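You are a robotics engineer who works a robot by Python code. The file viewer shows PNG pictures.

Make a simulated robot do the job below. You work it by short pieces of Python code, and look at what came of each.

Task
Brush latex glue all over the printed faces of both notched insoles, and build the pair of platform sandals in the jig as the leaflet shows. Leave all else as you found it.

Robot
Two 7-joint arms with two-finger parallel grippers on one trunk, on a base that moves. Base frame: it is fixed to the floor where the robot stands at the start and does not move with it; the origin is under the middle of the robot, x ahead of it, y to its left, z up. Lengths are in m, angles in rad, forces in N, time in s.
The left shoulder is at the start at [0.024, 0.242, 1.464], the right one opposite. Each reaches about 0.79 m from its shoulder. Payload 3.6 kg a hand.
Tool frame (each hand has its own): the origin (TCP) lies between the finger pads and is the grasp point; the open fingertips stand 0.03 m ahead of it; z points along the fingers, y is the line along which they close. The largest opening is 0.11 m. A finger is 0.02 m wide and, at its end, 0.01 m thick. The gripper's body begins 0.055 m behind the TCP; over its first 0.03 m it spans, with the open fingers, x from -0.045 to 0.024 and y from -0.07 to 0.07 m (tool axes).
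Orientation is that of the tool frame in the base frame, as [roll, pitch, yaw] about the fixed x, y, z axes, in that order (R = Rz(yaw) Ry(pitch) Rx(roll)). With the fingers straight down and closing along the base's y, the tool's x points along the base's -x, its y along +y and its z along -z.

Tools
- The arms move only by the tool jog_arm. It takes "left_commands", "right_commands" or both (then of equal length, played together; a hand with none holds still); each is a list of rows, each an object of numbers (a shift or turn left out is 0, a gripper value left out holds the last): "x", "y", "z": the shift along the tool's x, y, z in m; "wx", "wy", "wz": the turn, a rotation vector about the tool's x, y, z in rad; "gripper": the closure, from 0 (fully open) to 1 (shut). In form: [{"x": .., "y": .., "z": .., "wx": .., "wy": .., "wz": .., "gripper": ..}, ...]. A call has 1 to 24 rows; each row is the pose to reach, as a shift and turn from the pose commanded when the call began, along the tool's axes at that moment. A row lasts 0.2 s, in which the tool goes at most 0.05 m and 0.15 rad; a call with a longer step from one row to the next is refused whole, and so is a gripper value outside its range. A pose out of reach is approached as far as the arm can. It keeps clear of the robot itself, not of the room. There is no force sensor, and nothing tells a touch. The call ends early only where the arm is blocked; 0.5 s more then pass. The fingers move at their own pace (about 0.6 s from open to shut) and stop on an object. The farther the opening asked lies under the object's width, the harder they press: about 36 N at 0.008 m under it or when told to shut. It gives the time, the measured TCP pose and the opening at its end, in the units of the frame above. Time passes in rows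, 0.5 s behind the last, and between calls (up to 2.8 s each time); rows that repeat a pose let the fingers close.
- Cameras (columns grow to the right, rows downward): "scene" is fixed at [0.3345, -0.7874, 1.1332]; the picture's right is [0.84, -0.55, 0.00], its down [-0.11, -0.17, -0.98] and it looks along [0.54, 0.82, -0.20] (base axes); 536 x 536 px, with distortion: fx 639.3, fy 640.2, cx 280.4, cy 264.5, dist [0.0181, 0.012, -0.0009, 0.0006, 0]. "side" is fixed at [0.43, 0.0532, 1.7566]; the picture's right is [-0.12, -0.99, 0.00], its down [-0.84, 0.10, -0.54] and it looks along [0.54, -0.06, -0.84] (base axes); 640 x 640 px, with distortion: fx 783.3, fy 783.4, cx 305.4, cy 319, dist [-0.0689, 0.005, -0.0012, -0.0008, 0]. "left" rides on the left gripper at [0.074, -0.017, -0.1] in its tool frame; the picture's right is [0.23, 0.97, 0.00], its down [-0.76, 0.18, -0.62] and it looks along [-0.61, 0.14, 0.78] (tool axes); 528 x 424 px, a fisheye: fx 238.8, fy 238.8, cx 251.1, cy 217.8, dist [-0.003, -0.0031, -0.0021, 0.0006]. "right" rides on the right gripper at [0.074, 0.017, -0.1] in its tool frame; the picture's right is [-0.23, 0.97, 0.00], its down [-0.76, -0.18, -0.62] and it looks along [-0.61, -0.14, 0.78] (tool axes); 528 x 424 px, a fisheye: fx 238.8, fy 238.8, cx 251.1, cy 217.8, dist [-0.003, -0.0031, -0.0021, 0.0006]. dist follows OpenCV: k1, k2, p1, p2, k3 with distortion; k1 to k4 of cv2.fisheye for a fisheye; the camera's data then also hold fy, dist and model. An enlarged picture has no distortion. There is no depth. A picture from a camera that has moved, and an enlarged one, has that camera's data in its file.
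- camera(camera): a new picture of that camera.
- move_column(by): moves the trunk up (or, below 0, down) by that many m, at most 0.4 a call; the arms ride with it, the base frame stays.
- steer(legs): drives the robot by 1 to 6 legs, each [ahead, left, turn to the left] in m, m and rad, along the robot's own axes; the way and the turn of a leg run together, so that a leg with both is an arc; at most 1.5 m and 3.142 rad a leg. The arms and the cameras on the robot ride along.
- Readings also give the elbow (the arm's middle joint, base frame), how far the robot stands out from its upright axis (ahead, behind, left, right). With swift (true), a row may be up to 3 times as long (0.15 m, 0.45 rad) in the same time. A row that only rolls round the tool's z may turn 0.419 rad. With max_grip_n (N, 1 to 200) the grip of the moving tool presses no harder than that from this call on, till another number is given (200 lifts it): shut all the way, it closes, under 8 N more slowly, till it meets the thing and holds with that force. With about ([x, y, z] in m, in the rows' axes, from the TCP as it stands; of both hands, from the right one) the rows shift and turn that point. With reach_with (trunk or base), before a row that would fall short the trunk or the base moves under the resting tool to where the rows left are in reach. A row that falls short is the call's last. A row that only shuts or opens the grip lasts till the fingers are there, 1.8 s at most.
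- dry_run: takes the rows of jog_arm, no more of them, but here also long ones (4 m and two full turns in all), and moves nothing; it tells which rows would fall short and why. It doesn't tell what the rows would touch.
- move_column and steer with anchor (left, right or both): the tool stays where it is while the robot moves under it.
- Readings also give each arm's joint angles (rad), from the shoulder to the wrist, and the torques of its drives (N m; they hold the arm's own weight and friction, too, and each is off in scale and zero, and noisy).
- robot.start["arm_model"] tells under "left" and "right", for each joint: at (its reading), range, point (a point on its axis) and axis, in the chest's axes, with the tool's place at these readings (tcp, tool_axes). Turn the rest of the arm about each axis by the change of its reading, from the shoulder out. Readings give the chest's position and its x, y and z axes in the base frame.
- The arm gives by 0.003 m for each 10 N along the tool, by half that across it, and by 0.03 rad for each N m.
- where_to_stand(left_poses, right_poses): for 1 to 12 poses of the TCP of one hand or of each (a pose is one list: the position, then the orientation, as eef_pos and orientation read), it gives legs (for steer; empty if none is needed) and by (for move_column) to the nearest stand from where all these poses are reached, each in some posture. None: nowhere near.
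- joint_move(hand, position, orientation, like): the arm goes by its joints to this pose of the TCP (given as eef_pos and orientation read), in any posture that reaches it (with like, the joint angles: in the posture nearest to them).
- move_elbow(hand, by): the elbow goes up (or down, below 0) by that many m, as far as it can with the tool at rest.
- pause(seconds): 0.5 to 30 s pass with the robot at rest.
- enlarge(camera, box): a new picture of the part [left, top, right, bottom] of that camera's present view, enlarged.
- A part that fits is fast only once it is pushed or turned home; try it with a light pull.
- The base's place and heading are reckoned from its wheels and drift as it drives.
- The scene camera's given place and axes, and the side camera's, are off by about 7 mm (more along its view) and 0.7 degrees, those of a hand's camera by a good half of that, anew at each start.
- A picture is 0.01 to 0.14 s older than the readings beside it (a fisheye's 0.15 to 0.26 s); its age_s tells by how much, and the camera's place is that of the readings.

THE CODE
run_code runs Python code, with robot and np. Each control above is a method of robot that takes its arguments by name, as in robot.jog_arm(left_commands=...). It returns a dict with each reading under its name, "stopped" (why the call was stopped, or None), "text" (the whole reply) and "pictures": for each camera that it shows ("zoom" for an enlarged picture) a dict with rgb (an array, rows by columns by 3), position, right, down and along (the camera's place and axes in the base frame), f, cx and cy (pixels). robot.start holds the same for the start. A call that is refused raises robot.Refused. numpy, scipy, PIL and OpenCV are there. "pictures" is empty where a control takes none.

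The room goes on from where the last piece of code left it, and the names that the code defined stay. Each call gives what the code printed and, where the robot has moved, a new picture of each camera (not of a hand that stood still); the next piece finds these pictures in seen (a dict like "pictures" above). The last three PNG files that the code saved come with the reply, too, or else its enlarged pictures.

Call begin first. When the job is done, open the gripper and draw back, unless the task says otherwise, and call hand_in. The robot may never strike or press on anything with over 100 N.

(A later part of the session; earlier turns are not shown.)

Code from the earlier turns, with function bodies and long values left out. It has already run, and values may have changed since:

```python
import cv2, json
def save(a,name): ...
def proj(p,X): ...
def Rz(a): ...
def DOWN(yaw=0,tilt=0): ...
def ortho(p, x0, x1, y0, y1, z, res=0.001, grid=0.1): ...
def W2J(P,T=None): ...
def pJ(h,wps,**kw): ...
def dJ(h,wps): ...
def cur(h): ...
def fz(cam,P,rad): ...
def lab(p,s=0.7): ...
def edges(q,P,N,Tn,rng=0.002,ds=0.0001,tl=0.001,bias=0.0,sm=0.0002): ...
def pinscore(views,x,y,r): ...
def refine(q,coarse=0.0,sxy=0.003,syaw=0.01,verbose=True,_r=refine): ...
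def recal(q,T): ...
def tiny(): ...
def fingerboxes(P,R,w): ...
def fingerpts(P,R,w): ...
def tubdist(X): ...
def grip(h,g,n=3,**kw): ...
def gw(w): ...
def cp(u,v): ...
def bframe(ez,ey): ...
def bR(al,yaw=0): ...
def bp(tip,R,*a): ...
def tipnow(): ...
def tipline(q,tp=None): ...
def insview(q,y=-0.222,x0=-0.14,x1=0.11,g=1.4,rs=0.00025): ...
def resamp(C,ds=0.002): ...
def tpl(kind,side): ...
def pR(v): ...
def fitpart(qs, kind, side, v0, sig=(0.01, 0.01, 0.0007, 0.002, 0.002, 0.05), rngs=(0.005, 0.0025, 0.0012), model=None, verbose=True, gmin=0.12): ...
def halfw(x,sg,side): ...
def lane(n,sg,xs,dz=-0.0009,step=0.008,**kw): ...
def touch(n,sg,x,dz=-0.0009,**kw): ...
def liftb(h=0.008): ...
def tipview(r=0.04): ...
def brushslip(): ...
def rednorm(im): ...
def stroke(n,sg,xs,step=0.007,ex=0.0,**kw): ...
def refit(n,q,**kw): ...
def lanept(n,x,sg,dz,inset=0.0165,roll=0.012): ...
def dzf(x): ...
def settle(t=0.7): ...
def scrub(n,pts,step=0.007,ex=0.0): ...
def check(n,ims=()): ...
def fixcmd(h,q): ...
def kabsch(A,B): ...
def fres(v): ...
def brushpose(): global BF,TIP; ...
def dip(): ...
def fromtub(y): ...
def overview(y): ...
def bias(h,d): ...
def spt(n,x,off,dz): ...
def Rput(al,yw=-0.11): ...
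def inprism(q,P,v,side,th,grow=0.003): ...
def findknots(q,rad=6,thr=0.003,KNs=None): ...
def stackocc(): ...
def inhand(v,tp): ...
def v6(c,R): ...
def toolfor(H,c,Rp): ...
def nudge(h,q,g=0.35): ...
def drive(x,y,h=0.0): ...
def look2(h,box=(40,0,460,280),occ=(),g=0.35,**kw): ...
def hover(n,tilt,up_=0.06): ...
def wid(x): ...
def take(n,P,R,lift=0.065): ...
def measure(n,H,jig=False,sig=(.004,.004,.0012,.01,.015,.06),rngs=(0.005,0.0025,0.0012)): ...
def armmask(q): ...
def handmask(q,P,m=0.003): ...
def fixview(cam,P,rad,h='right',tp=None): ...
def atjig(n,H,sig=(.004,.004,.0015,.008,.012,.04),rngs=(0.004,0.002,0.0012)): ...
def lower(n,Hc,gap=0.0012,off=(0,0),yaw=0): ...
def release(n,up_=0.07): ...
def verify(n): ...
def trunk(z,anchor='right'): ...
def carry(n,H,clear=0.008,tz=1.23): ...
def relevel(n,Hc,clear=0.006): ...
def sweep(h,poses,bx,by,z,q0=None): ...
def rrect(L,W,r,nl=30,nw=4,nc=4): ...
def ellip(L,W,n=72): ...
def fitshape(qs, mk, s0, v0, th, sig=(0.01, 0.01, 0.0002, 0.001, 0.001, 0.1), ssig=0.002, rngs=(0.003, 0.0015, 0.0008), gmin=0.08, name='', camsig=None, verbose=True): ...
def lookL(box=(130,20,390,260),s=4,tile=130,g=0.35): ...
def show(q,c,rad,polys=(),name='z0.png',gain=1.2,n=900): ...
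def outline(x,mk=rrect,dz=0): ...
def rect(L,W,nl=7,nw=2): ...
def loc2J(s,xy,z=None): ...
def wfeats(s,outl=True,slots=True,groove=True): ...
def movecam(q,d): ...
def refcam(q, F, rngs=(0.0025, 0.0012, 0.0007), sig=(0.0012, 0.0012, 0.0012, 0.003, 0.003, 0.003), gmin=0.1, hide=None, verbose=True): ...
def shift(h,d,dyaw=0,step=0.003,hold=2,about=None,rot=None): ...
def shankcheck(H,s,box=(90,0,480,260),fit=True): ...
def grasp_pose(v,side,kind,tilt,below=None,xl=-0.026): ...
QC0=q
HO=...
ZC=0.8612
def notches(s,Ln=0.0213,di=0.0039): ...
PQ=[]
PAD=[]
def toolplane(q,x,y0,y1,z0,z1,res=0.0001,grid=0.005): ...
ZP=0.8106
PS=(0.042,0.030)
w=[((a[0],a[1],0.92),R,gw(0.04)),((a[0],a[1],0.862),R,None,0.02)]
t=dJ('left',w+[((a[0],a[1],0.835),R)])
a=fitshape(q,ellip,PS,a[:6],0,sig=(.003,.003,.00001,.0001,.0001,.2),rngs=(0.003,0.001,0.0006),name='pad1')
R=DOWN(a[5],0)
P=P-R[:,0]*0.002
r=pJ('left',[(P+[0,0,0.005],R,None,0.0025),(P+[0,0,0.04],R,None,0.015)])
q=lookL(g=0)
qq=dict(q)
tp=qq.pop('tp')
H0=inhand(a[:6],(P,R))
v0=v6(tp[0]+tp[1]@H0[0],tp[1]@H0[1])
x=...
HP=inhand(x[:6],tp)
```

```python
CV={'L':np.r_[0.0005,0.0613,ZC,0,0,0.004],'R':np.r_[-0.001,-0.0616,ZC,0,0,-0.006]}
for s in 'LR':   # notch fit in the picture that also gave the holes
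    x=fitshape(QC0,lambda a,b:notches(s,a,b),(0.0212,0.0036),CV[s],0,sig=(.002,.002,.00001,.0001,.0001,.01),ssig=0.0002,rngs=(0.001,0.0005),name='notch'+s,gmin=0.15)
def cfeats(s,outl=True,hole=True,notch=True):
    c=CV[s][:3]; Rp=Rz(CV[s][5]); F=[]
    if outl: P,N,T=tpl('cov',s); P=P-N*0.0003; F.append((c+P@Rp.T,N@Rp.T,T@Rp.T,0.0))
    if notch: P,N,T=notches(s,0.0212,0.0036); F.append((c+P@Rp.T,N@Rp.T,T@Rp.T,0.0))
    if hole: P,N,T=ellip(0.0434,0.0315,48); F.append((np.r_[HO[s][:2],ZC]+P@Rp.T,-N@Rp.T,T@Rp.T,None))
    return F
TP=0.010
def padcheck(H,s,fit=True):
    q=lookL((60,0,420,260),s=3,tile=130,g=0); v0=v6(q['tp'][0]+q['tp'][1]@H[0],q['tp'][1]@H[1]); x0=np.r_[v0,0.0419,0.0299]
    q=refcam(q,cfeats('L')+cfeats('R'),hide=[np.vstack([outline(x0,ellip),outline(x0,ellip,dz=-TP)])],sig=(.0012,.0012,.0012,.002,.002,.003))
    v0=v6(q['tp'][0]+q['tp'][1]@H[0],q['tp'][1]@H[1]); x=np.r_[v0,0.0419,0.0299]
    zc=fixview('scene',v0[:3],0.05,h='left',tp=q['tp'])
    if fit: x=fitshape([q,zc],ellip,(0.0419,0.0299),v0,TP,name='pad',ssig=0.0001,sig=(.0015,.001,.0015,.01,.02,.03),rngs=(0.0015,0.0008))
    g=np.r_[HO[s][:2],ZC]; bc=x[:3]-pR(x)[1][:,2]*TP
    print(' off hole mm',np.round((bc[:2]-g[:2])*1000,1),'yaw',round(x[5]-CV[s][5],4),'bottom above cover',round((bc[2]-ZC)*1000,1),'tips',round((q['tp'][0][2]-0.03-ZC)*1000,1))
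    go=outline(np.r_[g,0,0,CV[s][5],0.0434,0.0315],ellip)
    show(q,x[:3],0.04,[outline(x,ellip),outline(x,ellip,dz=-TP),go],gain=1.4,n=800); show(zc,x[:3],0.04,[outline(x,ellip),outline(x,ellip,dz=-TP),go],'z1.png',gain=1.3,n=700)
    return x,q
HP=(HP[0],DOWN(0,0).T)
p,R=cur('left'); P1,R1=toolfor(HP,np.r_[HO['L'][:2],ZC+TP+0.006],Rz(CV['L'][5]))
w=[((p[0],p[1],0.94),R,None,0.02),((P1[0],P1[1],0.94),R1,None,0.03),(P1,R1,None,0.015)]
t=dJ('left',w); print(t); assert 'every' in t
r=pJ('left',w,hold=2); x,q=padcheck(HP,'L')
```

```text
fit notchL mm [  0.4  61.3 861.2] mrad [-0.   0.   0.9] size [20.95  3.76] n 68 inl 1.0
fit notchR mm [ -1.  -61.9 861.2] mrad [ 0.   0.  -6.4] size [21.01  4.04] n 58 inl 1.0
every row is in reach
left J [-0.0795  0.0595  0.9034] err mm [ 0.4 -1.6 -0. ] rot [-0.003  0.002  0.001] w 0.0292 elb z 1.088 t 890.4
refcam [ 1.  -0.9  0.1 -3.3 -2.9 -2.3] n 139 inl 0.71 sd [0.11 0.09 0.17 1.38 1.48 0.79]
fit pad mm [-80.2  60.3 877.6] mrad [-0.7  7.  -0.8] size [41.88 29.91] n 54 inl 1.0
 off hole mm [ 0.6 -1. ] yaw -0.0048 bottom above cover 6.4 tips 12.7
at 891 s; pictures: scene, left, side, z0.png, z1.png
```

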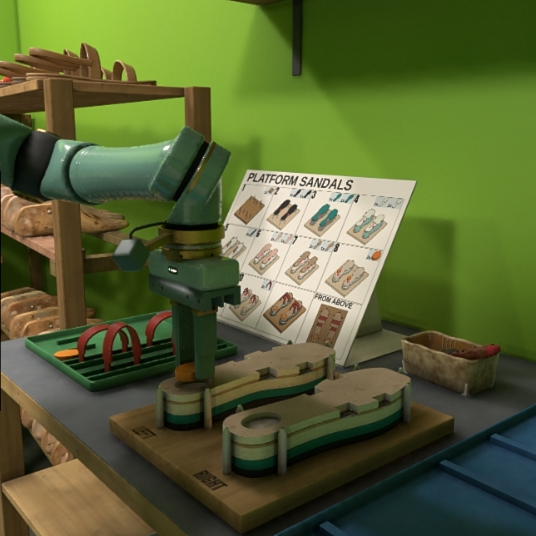

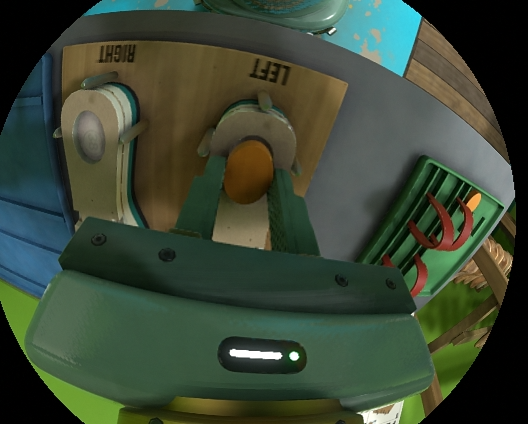

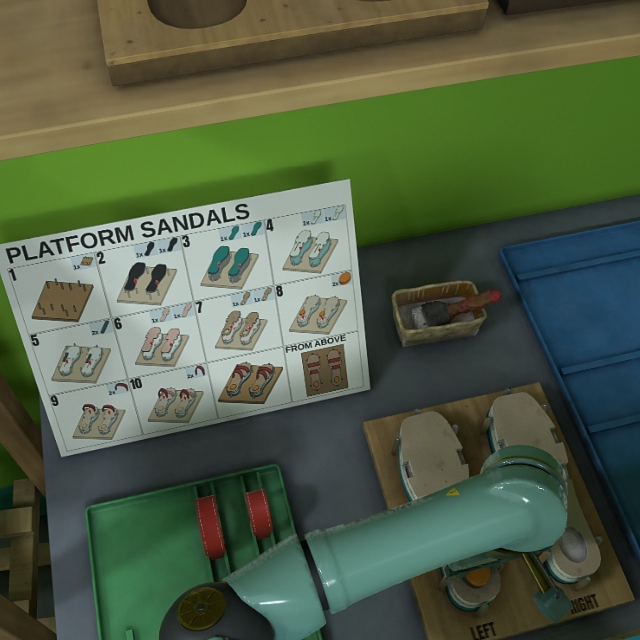

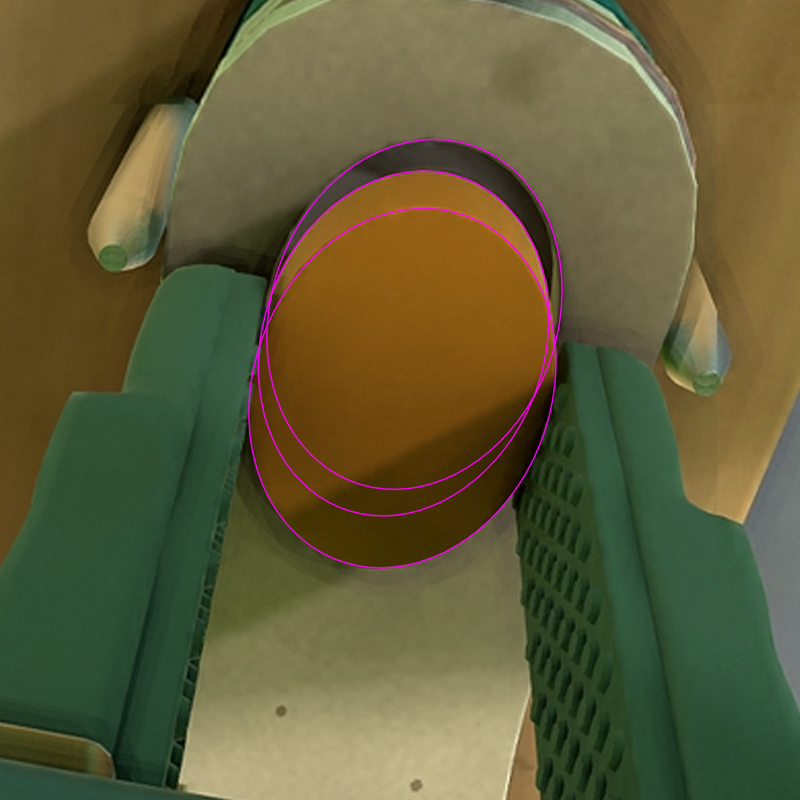

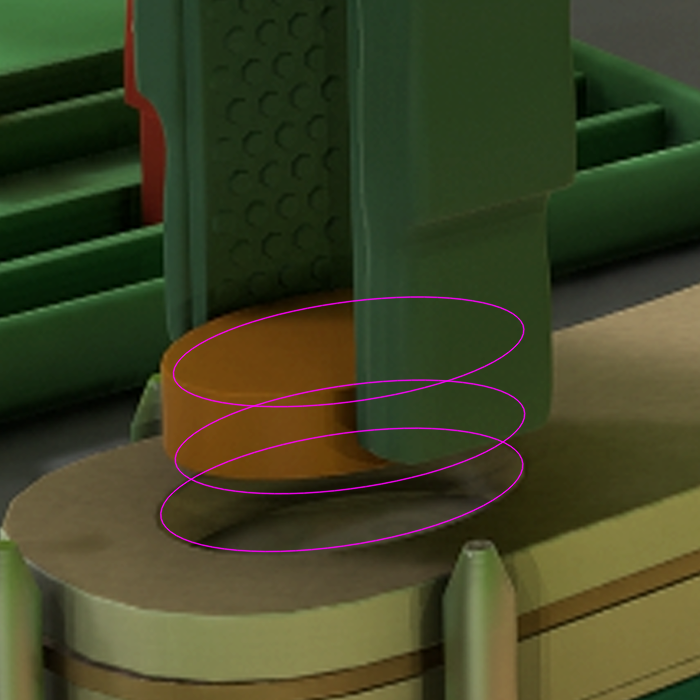

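```python
zc=fixview('scene',x[:3],0.05,h='left',tp=q['tp']); zc.pop('tp'); qq=dict(q); qq.pop('tp')
d=x[:3]-q['position']; d/=-d[2]; v1=np.r_[x[:3]-d*0.0018,0,0,x[5]]
x=fitshape([qq,zc],ellip,(0.0416,0.0297),v1,TP,name='pad',ssig=0.0003,sig=(.002,.002,.002,.01,.02,.03),rngs=(0.0008,0.0006))
HP=inhand(x[:6],q['tp']); print(HP[0]); g=np.r_[HO['L'][:2],ZC]; print((x[:3]-g)*1000)
show(zc,x[:3],0.04,[outline(x,ellip),outline(x,ellip,dz=-TP)],'z1.png',gain=1.3,n=700)
```

```text
fit pad mm [-81.1  60.2 879.3] mrad [-5.4 12.   0.2] size [41.33 29.5 ] n 116 inl 0.94
[0.0018 0.0002 0.0246]
[-0.2493 -1.137  18.1431]
at 891 s; pictures: z1.png
```

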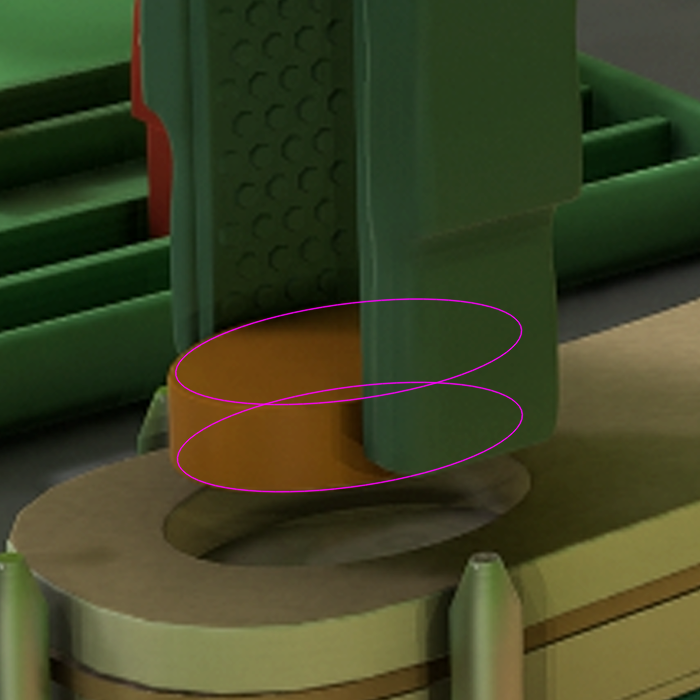

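```python
shift('left',[0.0004,0.001,-0.0066],0.004,about=x[:3]); x,q=padcheck(HP,'L',fit=False)
```

```text
left J [-0.0795  0.0606  0.897 ] err mm [-0.1 -1.5  0.2] rot [ 0.003 -0.004 -0.005] w 0.0292 elb z 1.0862 t 892.1
refcam [ 1.2 -0.7  0.4 -0.5 -2.5 -5.2] n 119 inl 0.72 sd [0.22 0.09 0.19 1.49 1.63 1.57]
 off hole mm [ 0.5 -1.2] yaw -0.0069 bottom above cover 2.0 tips 6.6
at 893 s; pictures: scene, left, side, z0.png, z1.png
```

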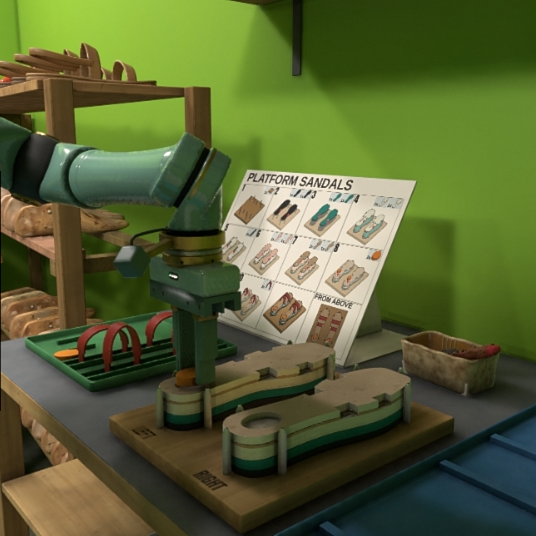

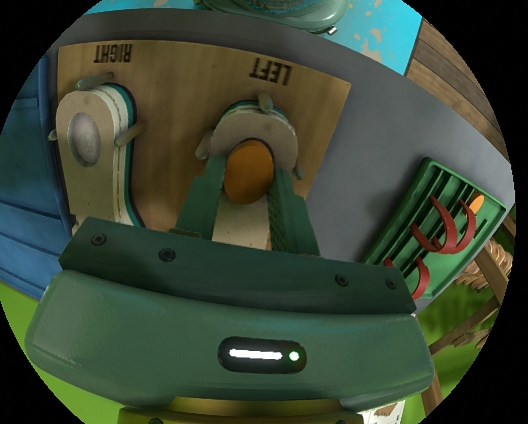

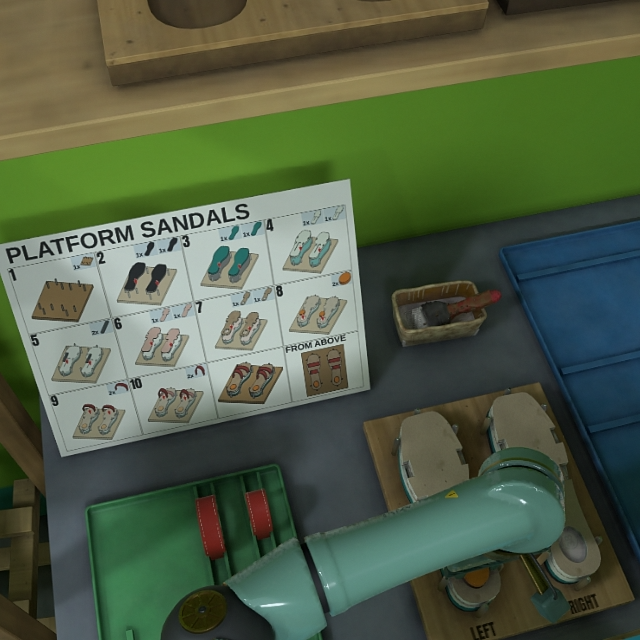

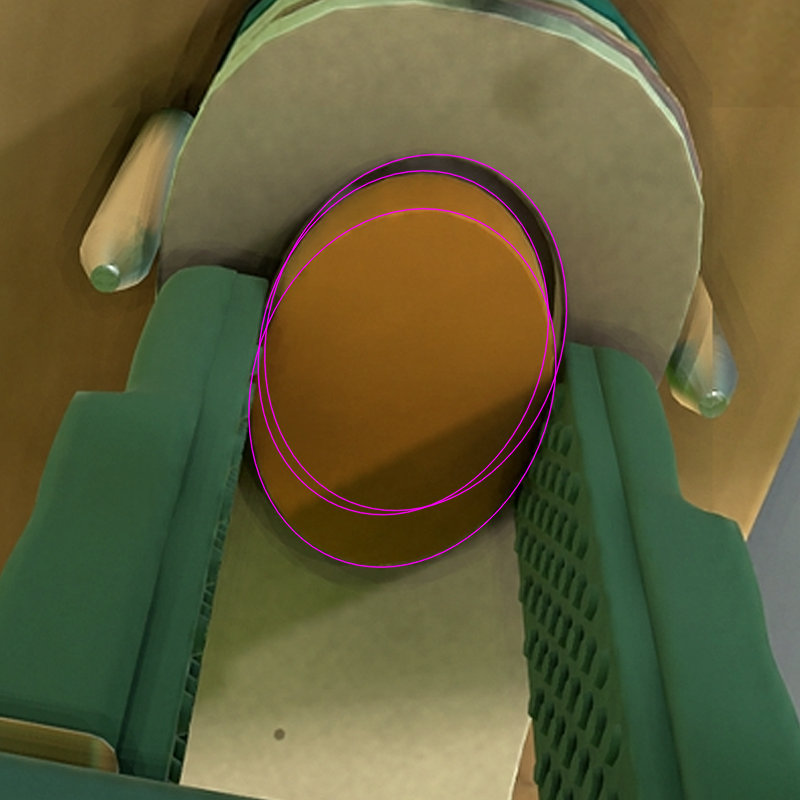

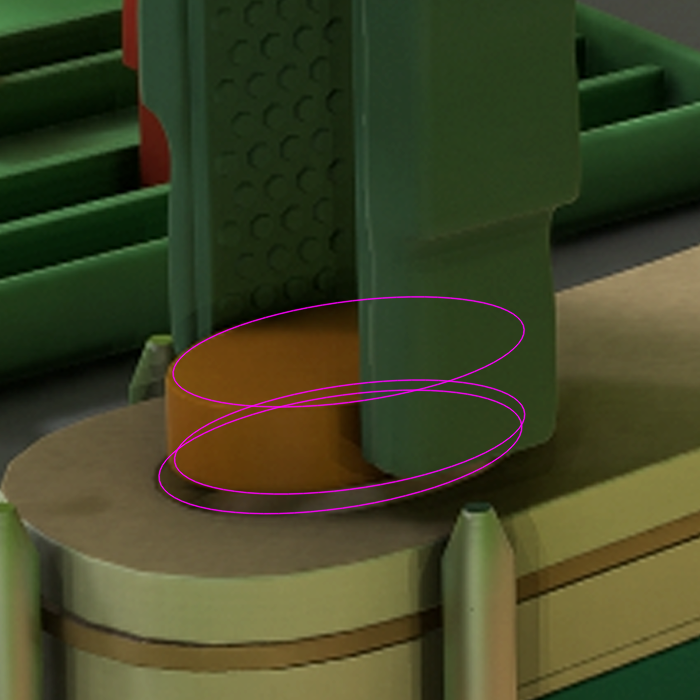

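```python
shift('left',[0.0,0.0011,-0.0013],0.004,about=x[:3]); x,q=padcheck(HP,'L',fit=False)
```

```text
left J [-0.0787  0.0623  0.8962] err mm [ 0.7 -0.8  0.7] rot [ 0.003 -0.002  0.001] w 0.0292 elb z 1.087 t 893.4
refcam [ 1.9 -1.   0.7 -0.8 -2.2 -5.5] n 122 inl 0.82 sd [0.17 0.09 0.18 1.46 1.51 1.19]
 off hole mm [1.2 0. ] yaw 0.0016 bottom above cover 0.7 tips 5.3
at 894 s; pictures: scene, side, z0.png, z1.png
```

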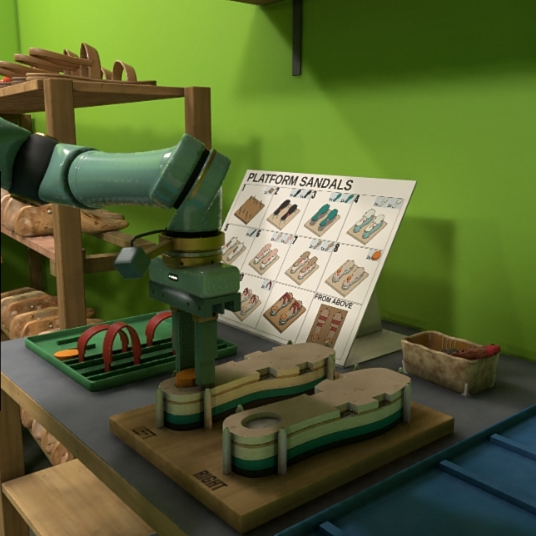

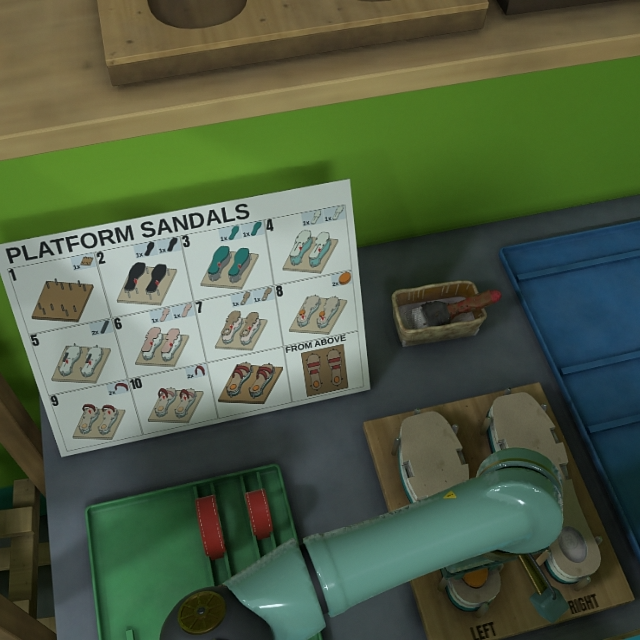

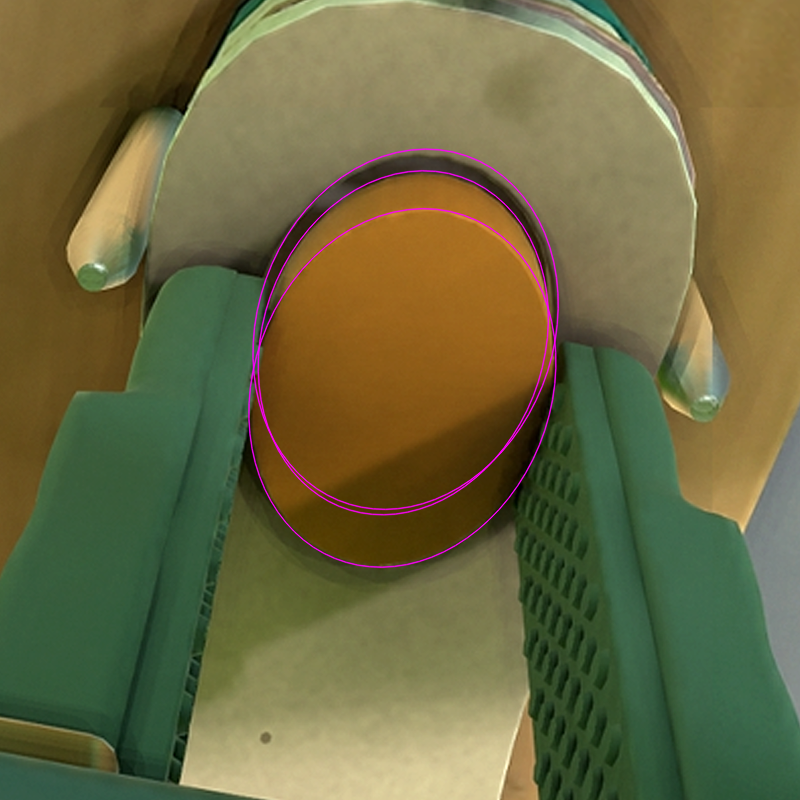

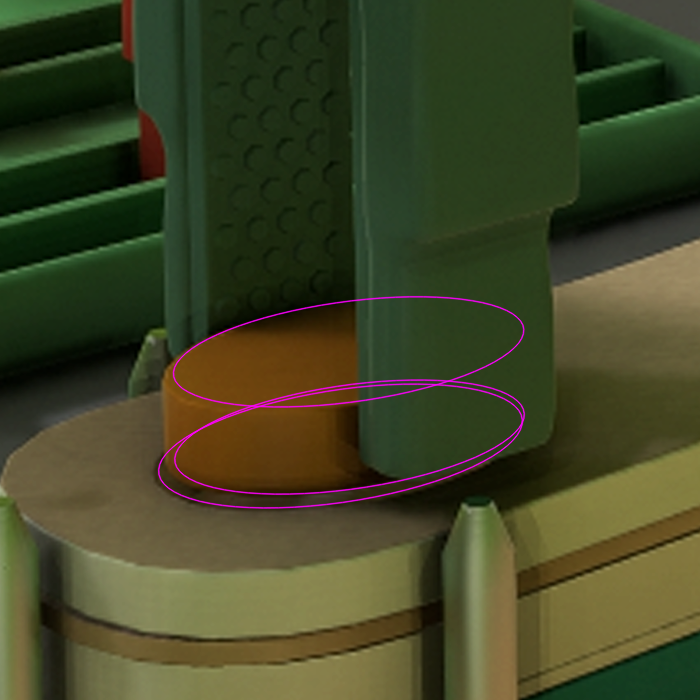

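```python
shift('left',[-0.0005,0.0,-0.004],0,step=0.001); x,q=padcheck(HP,'L',fit=False)
```

```text
left J [-0.0791  0.0632  0.8914] err mm [ 0.8  0.  -0.1] rot [ 0.003 -0.002  0.001] w 0.0292 elb z 1.0839 t 895.8
refcam [ 0.6 -1.2  0.8  0.1 -2.6 -4.5] n 116 inl 0.8 sd [0.18 0.09 0.18 1.46 1.59 1.35]
 off hole mm [ 0.4 -0.1] yaw 0.0032 bottom above cover -3.9 tips 0.7
at 896 s; pictures: scene, left, side, z0.png, z1.png
```

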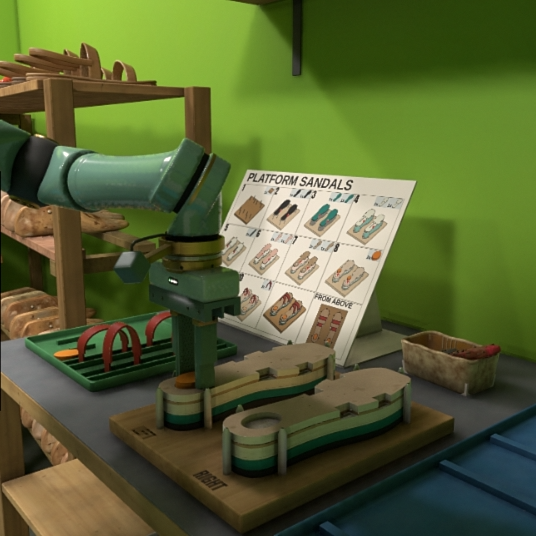

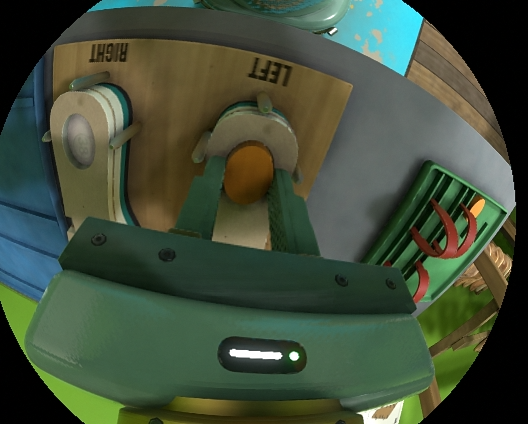

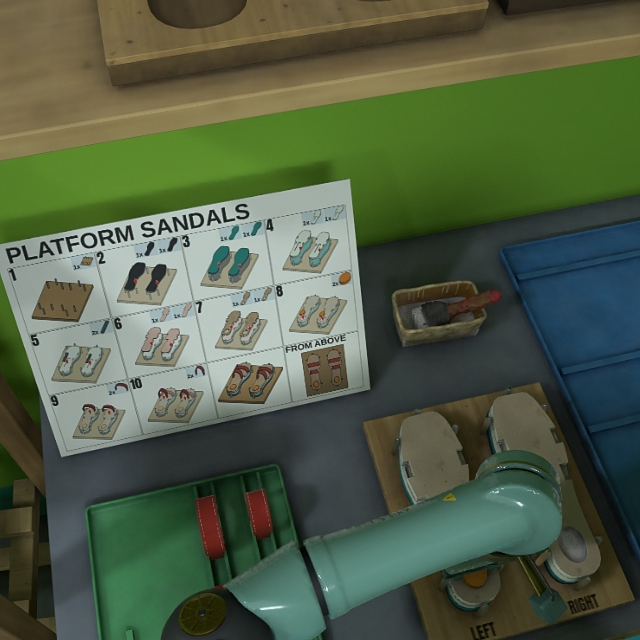

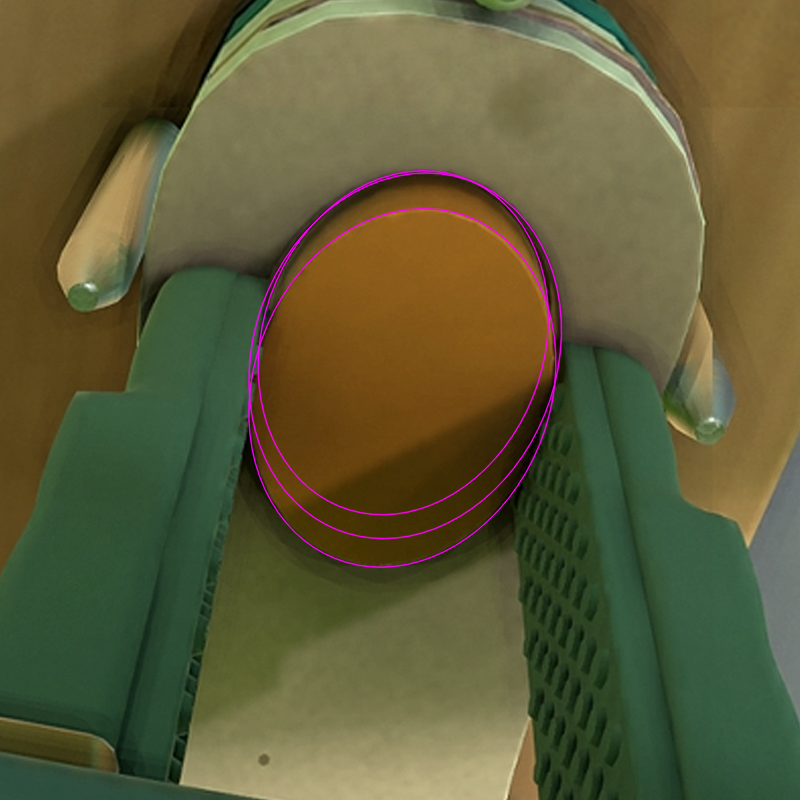

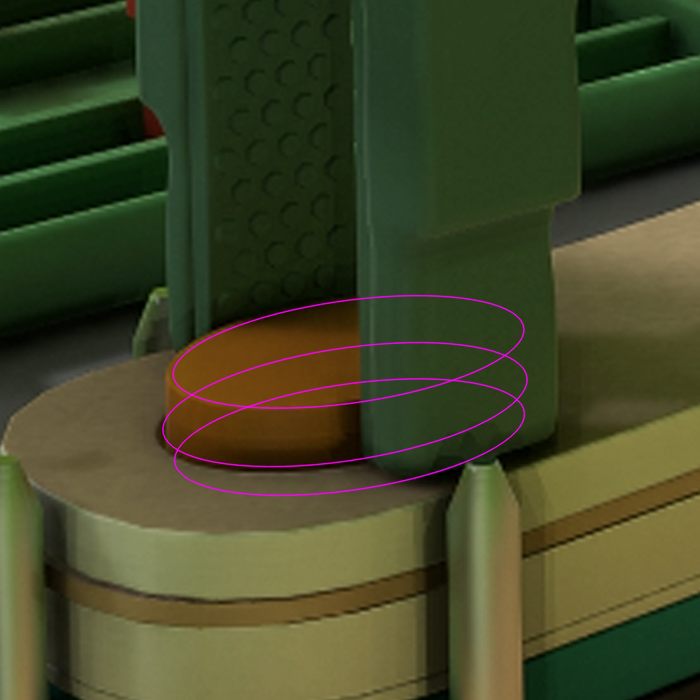

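```python
grip('left',gw(0.034),3); p,R=cur('left')
pJ('left',[(p+[0,0,0.012],R,None,0.004),(p+[0,0,0.05],R,gw(0.05),0.02)])
q=lookL((60,0,420,260),s=3,g=0); q=refcam(q,cfeats('L',hole=False)+cfeats('R'))
g=np.r_[HO['L'][:2],ZC]; zc=fz('scene',g,0.05)
x=fitshape([q,zc],ellip,(0.0415,0.0296),np.r_[g[:2],ZC+0.002,0,0,0],0,sig=(.002,.002,.002,.03,.03,.1),ssig=0.0002,rngs=(0.0012,0.0007),name='pad L')
show(q,g,0.045,[],gain=1.3,n=700); show(zc,g,0.045,[outline(x,ellip)],'z1.png',n=700)
```

```text
grip left 0.0339 None err [0.6 0.1 0.1]
left J [-0.0811  0.0626  0.9425] err mm [-1.2 -0.6  1. ] rot [ 0.001 -0.004  0.001] w 0.05 elb z 1.1137 t 898.8
refcam [ 0.2 -1.3 -0.3 -1.1 -4.   2.9] n 231 inl 0.71 sd [0.19 0.12 0.14 1.13 1.61 0.75]
fit pad L mm [-81.   61.6 863. ] mrad [-1.7 -1.1 14.8] size [41.43 29.58] n 144 inl 0.99
at 899 s; pictures: scene, left, side, z0.png, z1.png
```

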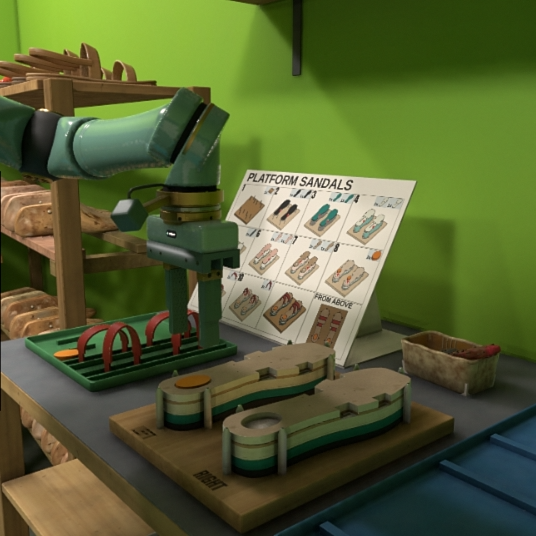

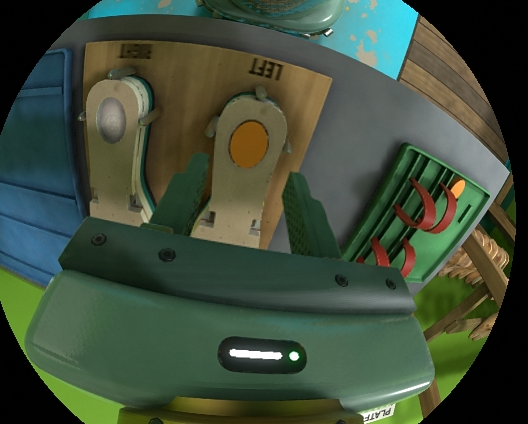

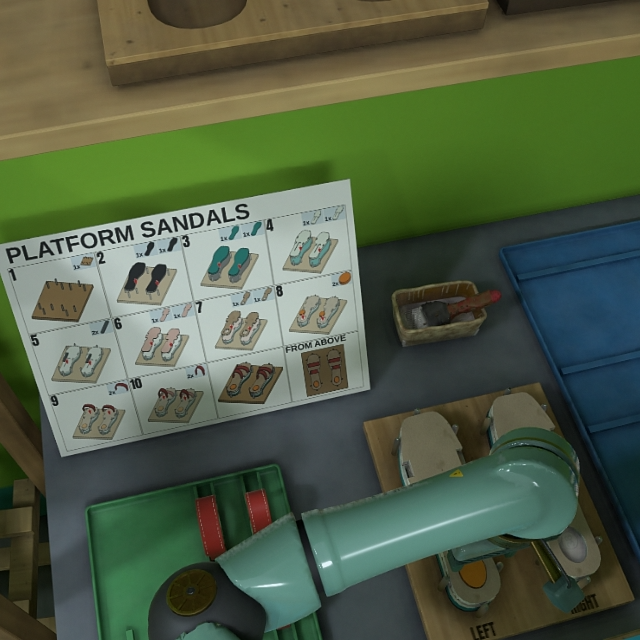

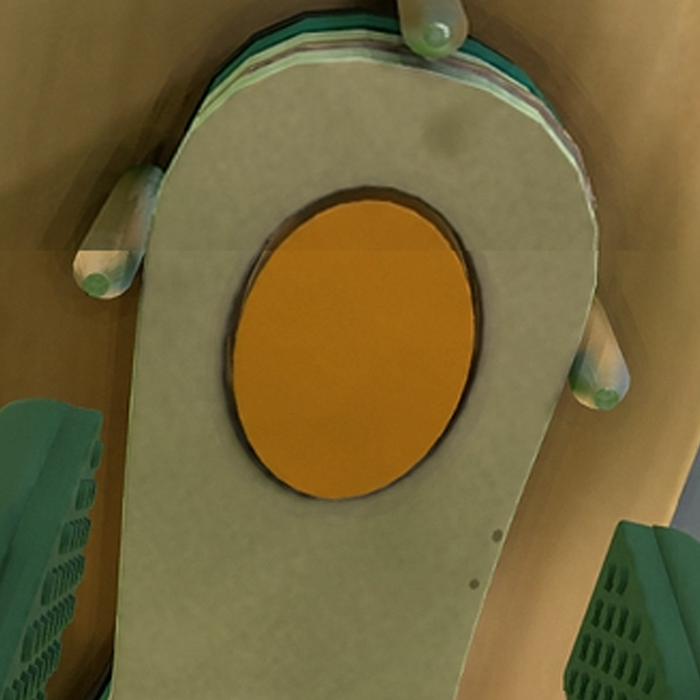

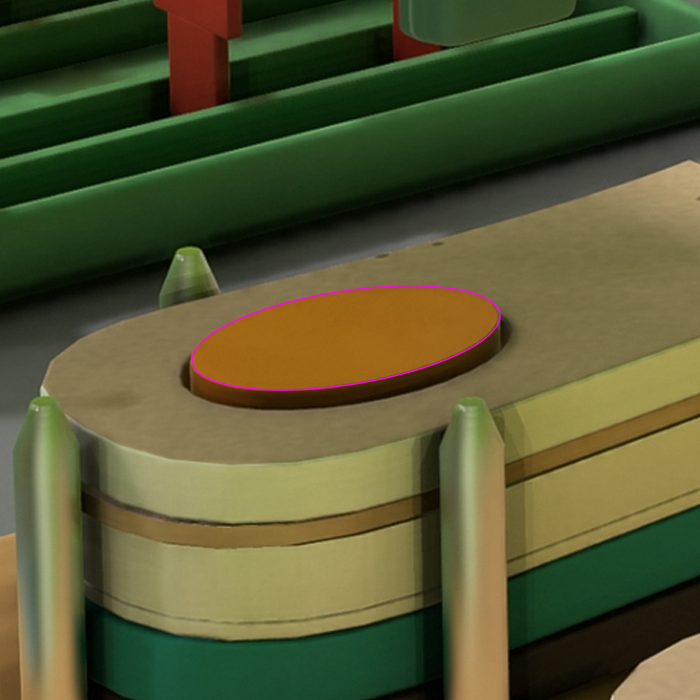

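```python
ZP=0.8124; PS=(0.04145,0.0296)
a=PAD[1].copy(); R=DOWN(0,0); p,R0_=cur('left'); P=np.array([-0.100,0.390,0.85])
w=[((p[0],p[1],0.95),R,gw(0.046)),((P[0],P[1],0.95),R),(P,R,None,0.02)]
t=dJ('left',w+[((P[0],P[1],0.835),R)]); print(t); assert 'every' in t
r=pJ('left',w,hold=2); q=lookL(g=0); a[2]=ZP
a=fitshape(q,ellip,PS,a[:6],0,sig=(.003,.003,.002,.0001,.0001,.2),ssig=0.00003,rngs=(0.003,0.001,0.0006),name='pad2'); print(q['tp'][0],q['w'])
tp,tR=q['tp']
o=np.clip(ortho(q,-0.125,-0.06,0.34,0.43,a[2]-0.001,0.0001,0.005)*1.4,0,255).astype(np.uint8)
for f in fingerboxes(tp,tR,q['w']): cv2.polylines(o,[np.array([[(0.43-y)/0.0001,(-0.06-x)/0.0001] for x,y,_ in f[:5]]).astype(np.int32)],False,(255,0,255),1)
save(o,'z0.png')
```

```text
every row is in reach
left J [-0.0999  0.3905  0.8502] err mm [0.1 0.5 0.2] rot [ 0.004 -0.002  0.   ] w 0.0458 elb z 1.131 t 903.0
fit pad2 mm [-95.3 382.8 812. ] mrad [  -0.    -0.  -214.2] size [41.45 29.6 ] n 60 inl 0.98
[-0.1001  0.3898  0.8503] 0.0458
at 904 s; pictures: scene, left, side, z0.png
```

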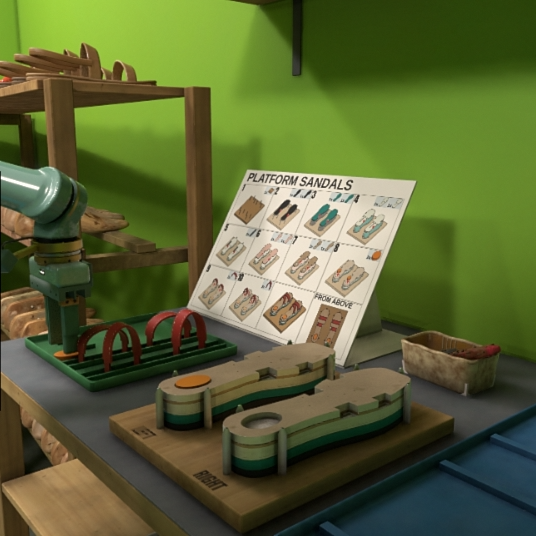

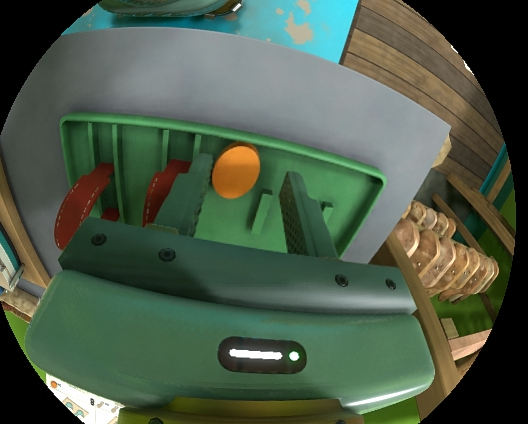

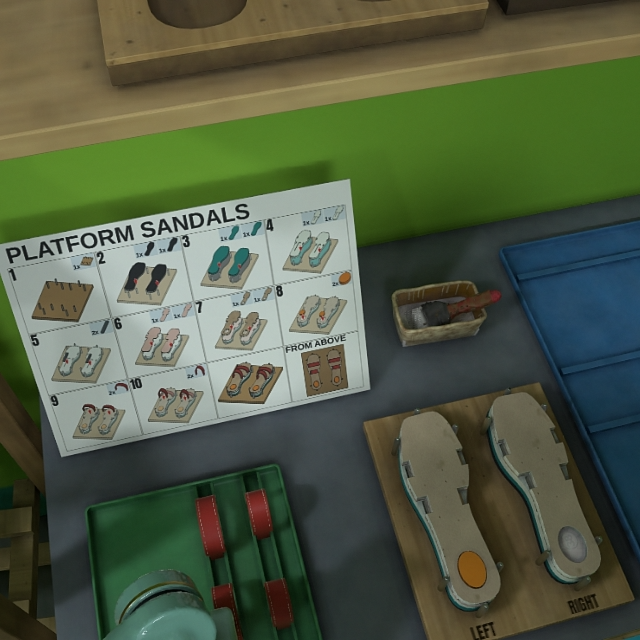

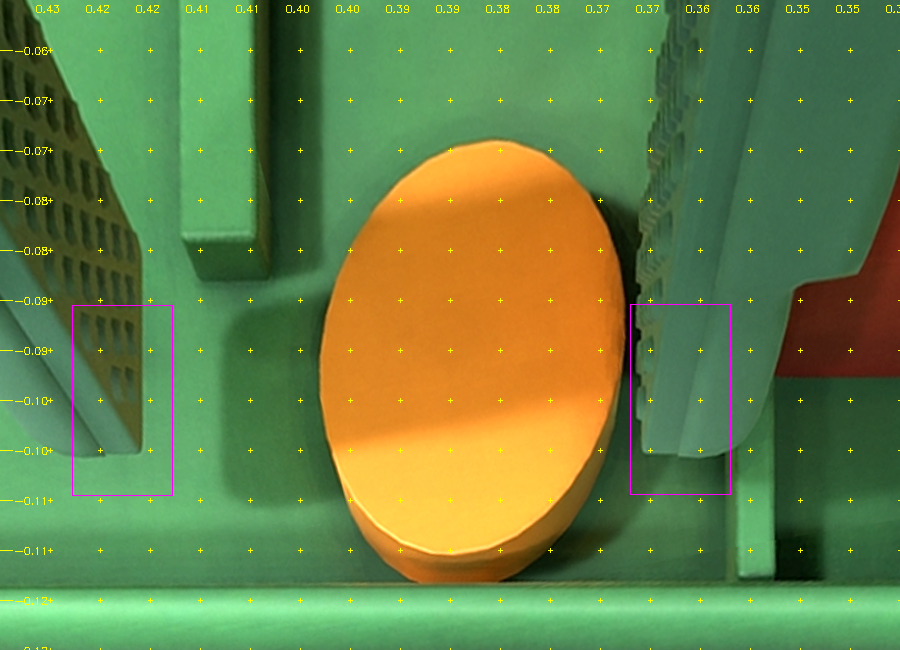

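```python
def gapview(a):
    q=lookL(g=0); qq=dict(q); qq.pop('tp')
    a=fitshape(q,ellip,PS,a[:6],0,sig=(.003,.003,.0005,.0001,.0001,.2),ssig=0.00003,rngs=(0.002,0.001,0.0006),name='pad2'); tp,tR=q['tp']; print('tool',tp,q['w'],'tips above pad top',round((tp[2]-0.03-a[2])*1000,1))
    o=np.clip(ortho(q,-0.125,-0.06,0.34,0.43,a[2]-0.001,0.0001,0.005)*1.4,0,255).astype(np.uint8)
    for f in fingerboxes(tp,tR,q['w']): cv2.polylines(o,[np.array([[(0.43-y)/0.0001,(-0.06-x)/0.0001] for x,y,_ in f[:5]]).astype(np.int32)],False,(255,0,255),1)
    save(o,'z0.png'); return a,q
shift('left',[0,-0.0002,-0.007],step=0.002); a,q=gapview(a)
```

```text
left J [-0.0998  0.388   0.8445] err mm [ 0.2 -1.8  1.5] rot [-0.001 -0.004  0.002] w 0.0458 elb z 1.1275 t 904.8
fit pad2 mm [-95.  382.  812.1] mrad [  -0.    -0.  -211.8] size [41.45 29.6 ] n 63 inl 1.0
tool [-0.0996  0.3881  0.8443] 0.0458 tips above pad top 2.2
at 905 s; pictures: scene, left, side, z0.png
```

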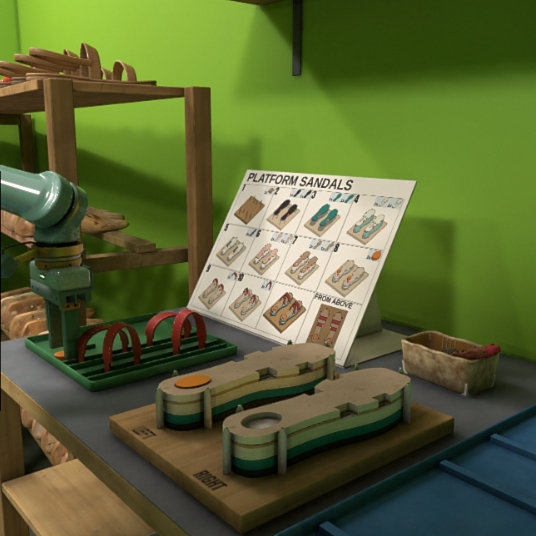

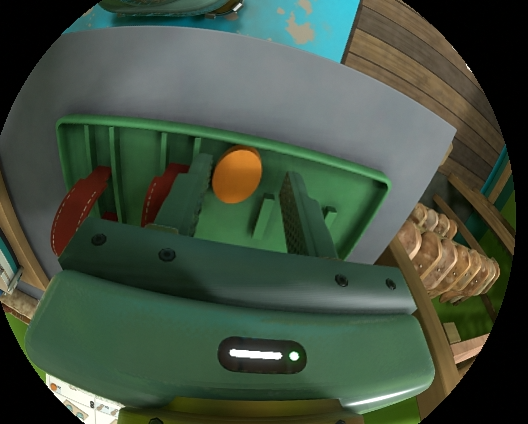

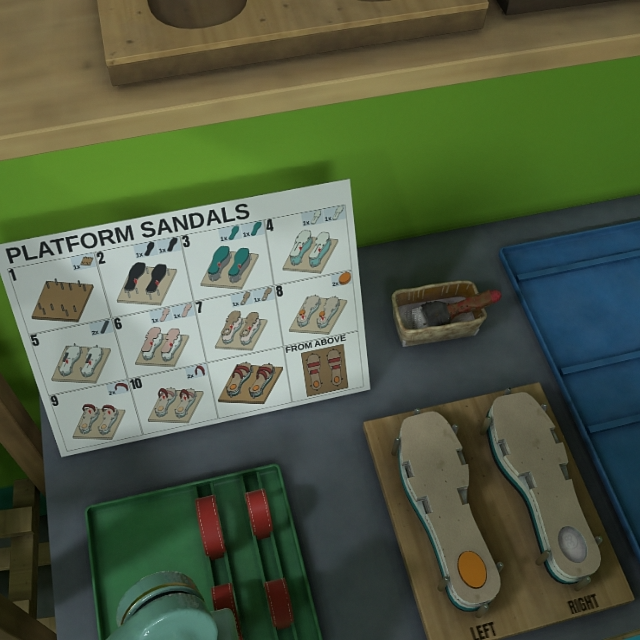

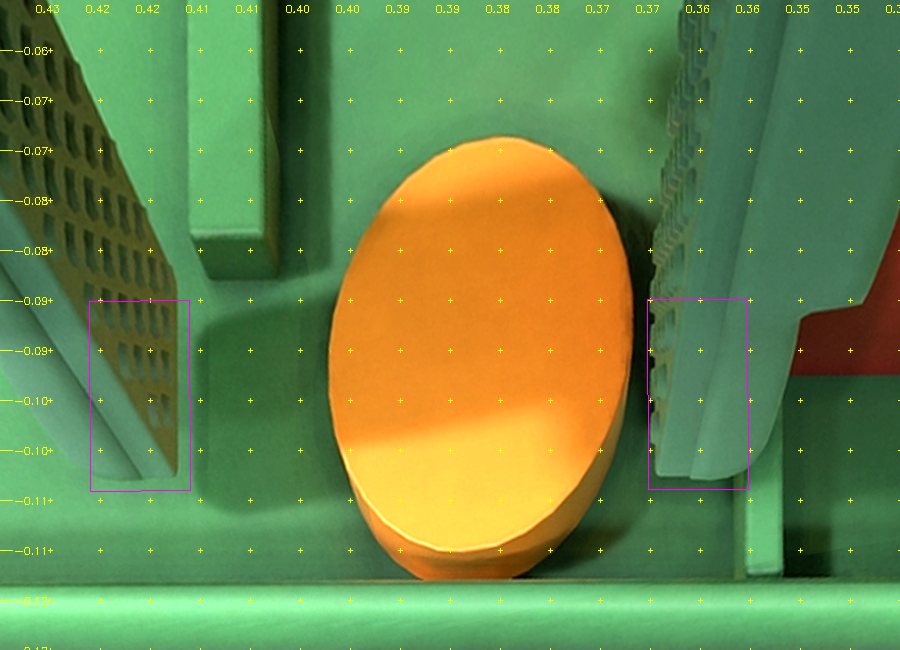

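```python
shift('left',[0,0.0007,-0.0042],step=0.0015); a,q=gapview(a)
tp=q['tp'][0]; gap=(a[1]-0.0151)-(tp[1]-q['w']/2); print('gap',gap)
if tp[2]-0.03<a[2]-0.001 and gap>-0.0003:
    p,R=cur('left'); pJ('left',[(p+[0,0.002,-0.0005],R,None,0.001),(p+[0,0.006,-0.0028],R,None,0.0012)],hold=2); a[1]+=0.005; a,q=gapview(a)
```

```text
left J [-0.0994  0.3902  0.8379] err mm [ 0.6 -0.3 -0.9] rot [ 0.004 -0.003  0.002] w 0.0458 elb z 1.1281 t 906.6
fit pad2 mm [-95.6 382.5 811.4] mrad [  -0.    -0.  -212.6] size [41.45 29.59] n 59 inl 1.0
tool [-0.0998  0.3898  0.8385] 0.0458 tips above pad top -2.9
gap 0.0005674260483110594
left J [-0.1001  0.396   0.8362] err mm [-0.1 -0.5  0.2] rot [ 0.004 -0.003  0.002] w 0.0458 elb z 1.1251 t 909.0
fit pad2 mm [-95.4 388.4 811.9] mrad [  -0.    -0.  -203.5] size [41.46 29.6 ] n 59 inl 0.98
tool [-0.0999  0.3958  0.8366] 0.0458 tips above pad top -5.3
at 910 s; pictures: scene, left, side, z0.png
```

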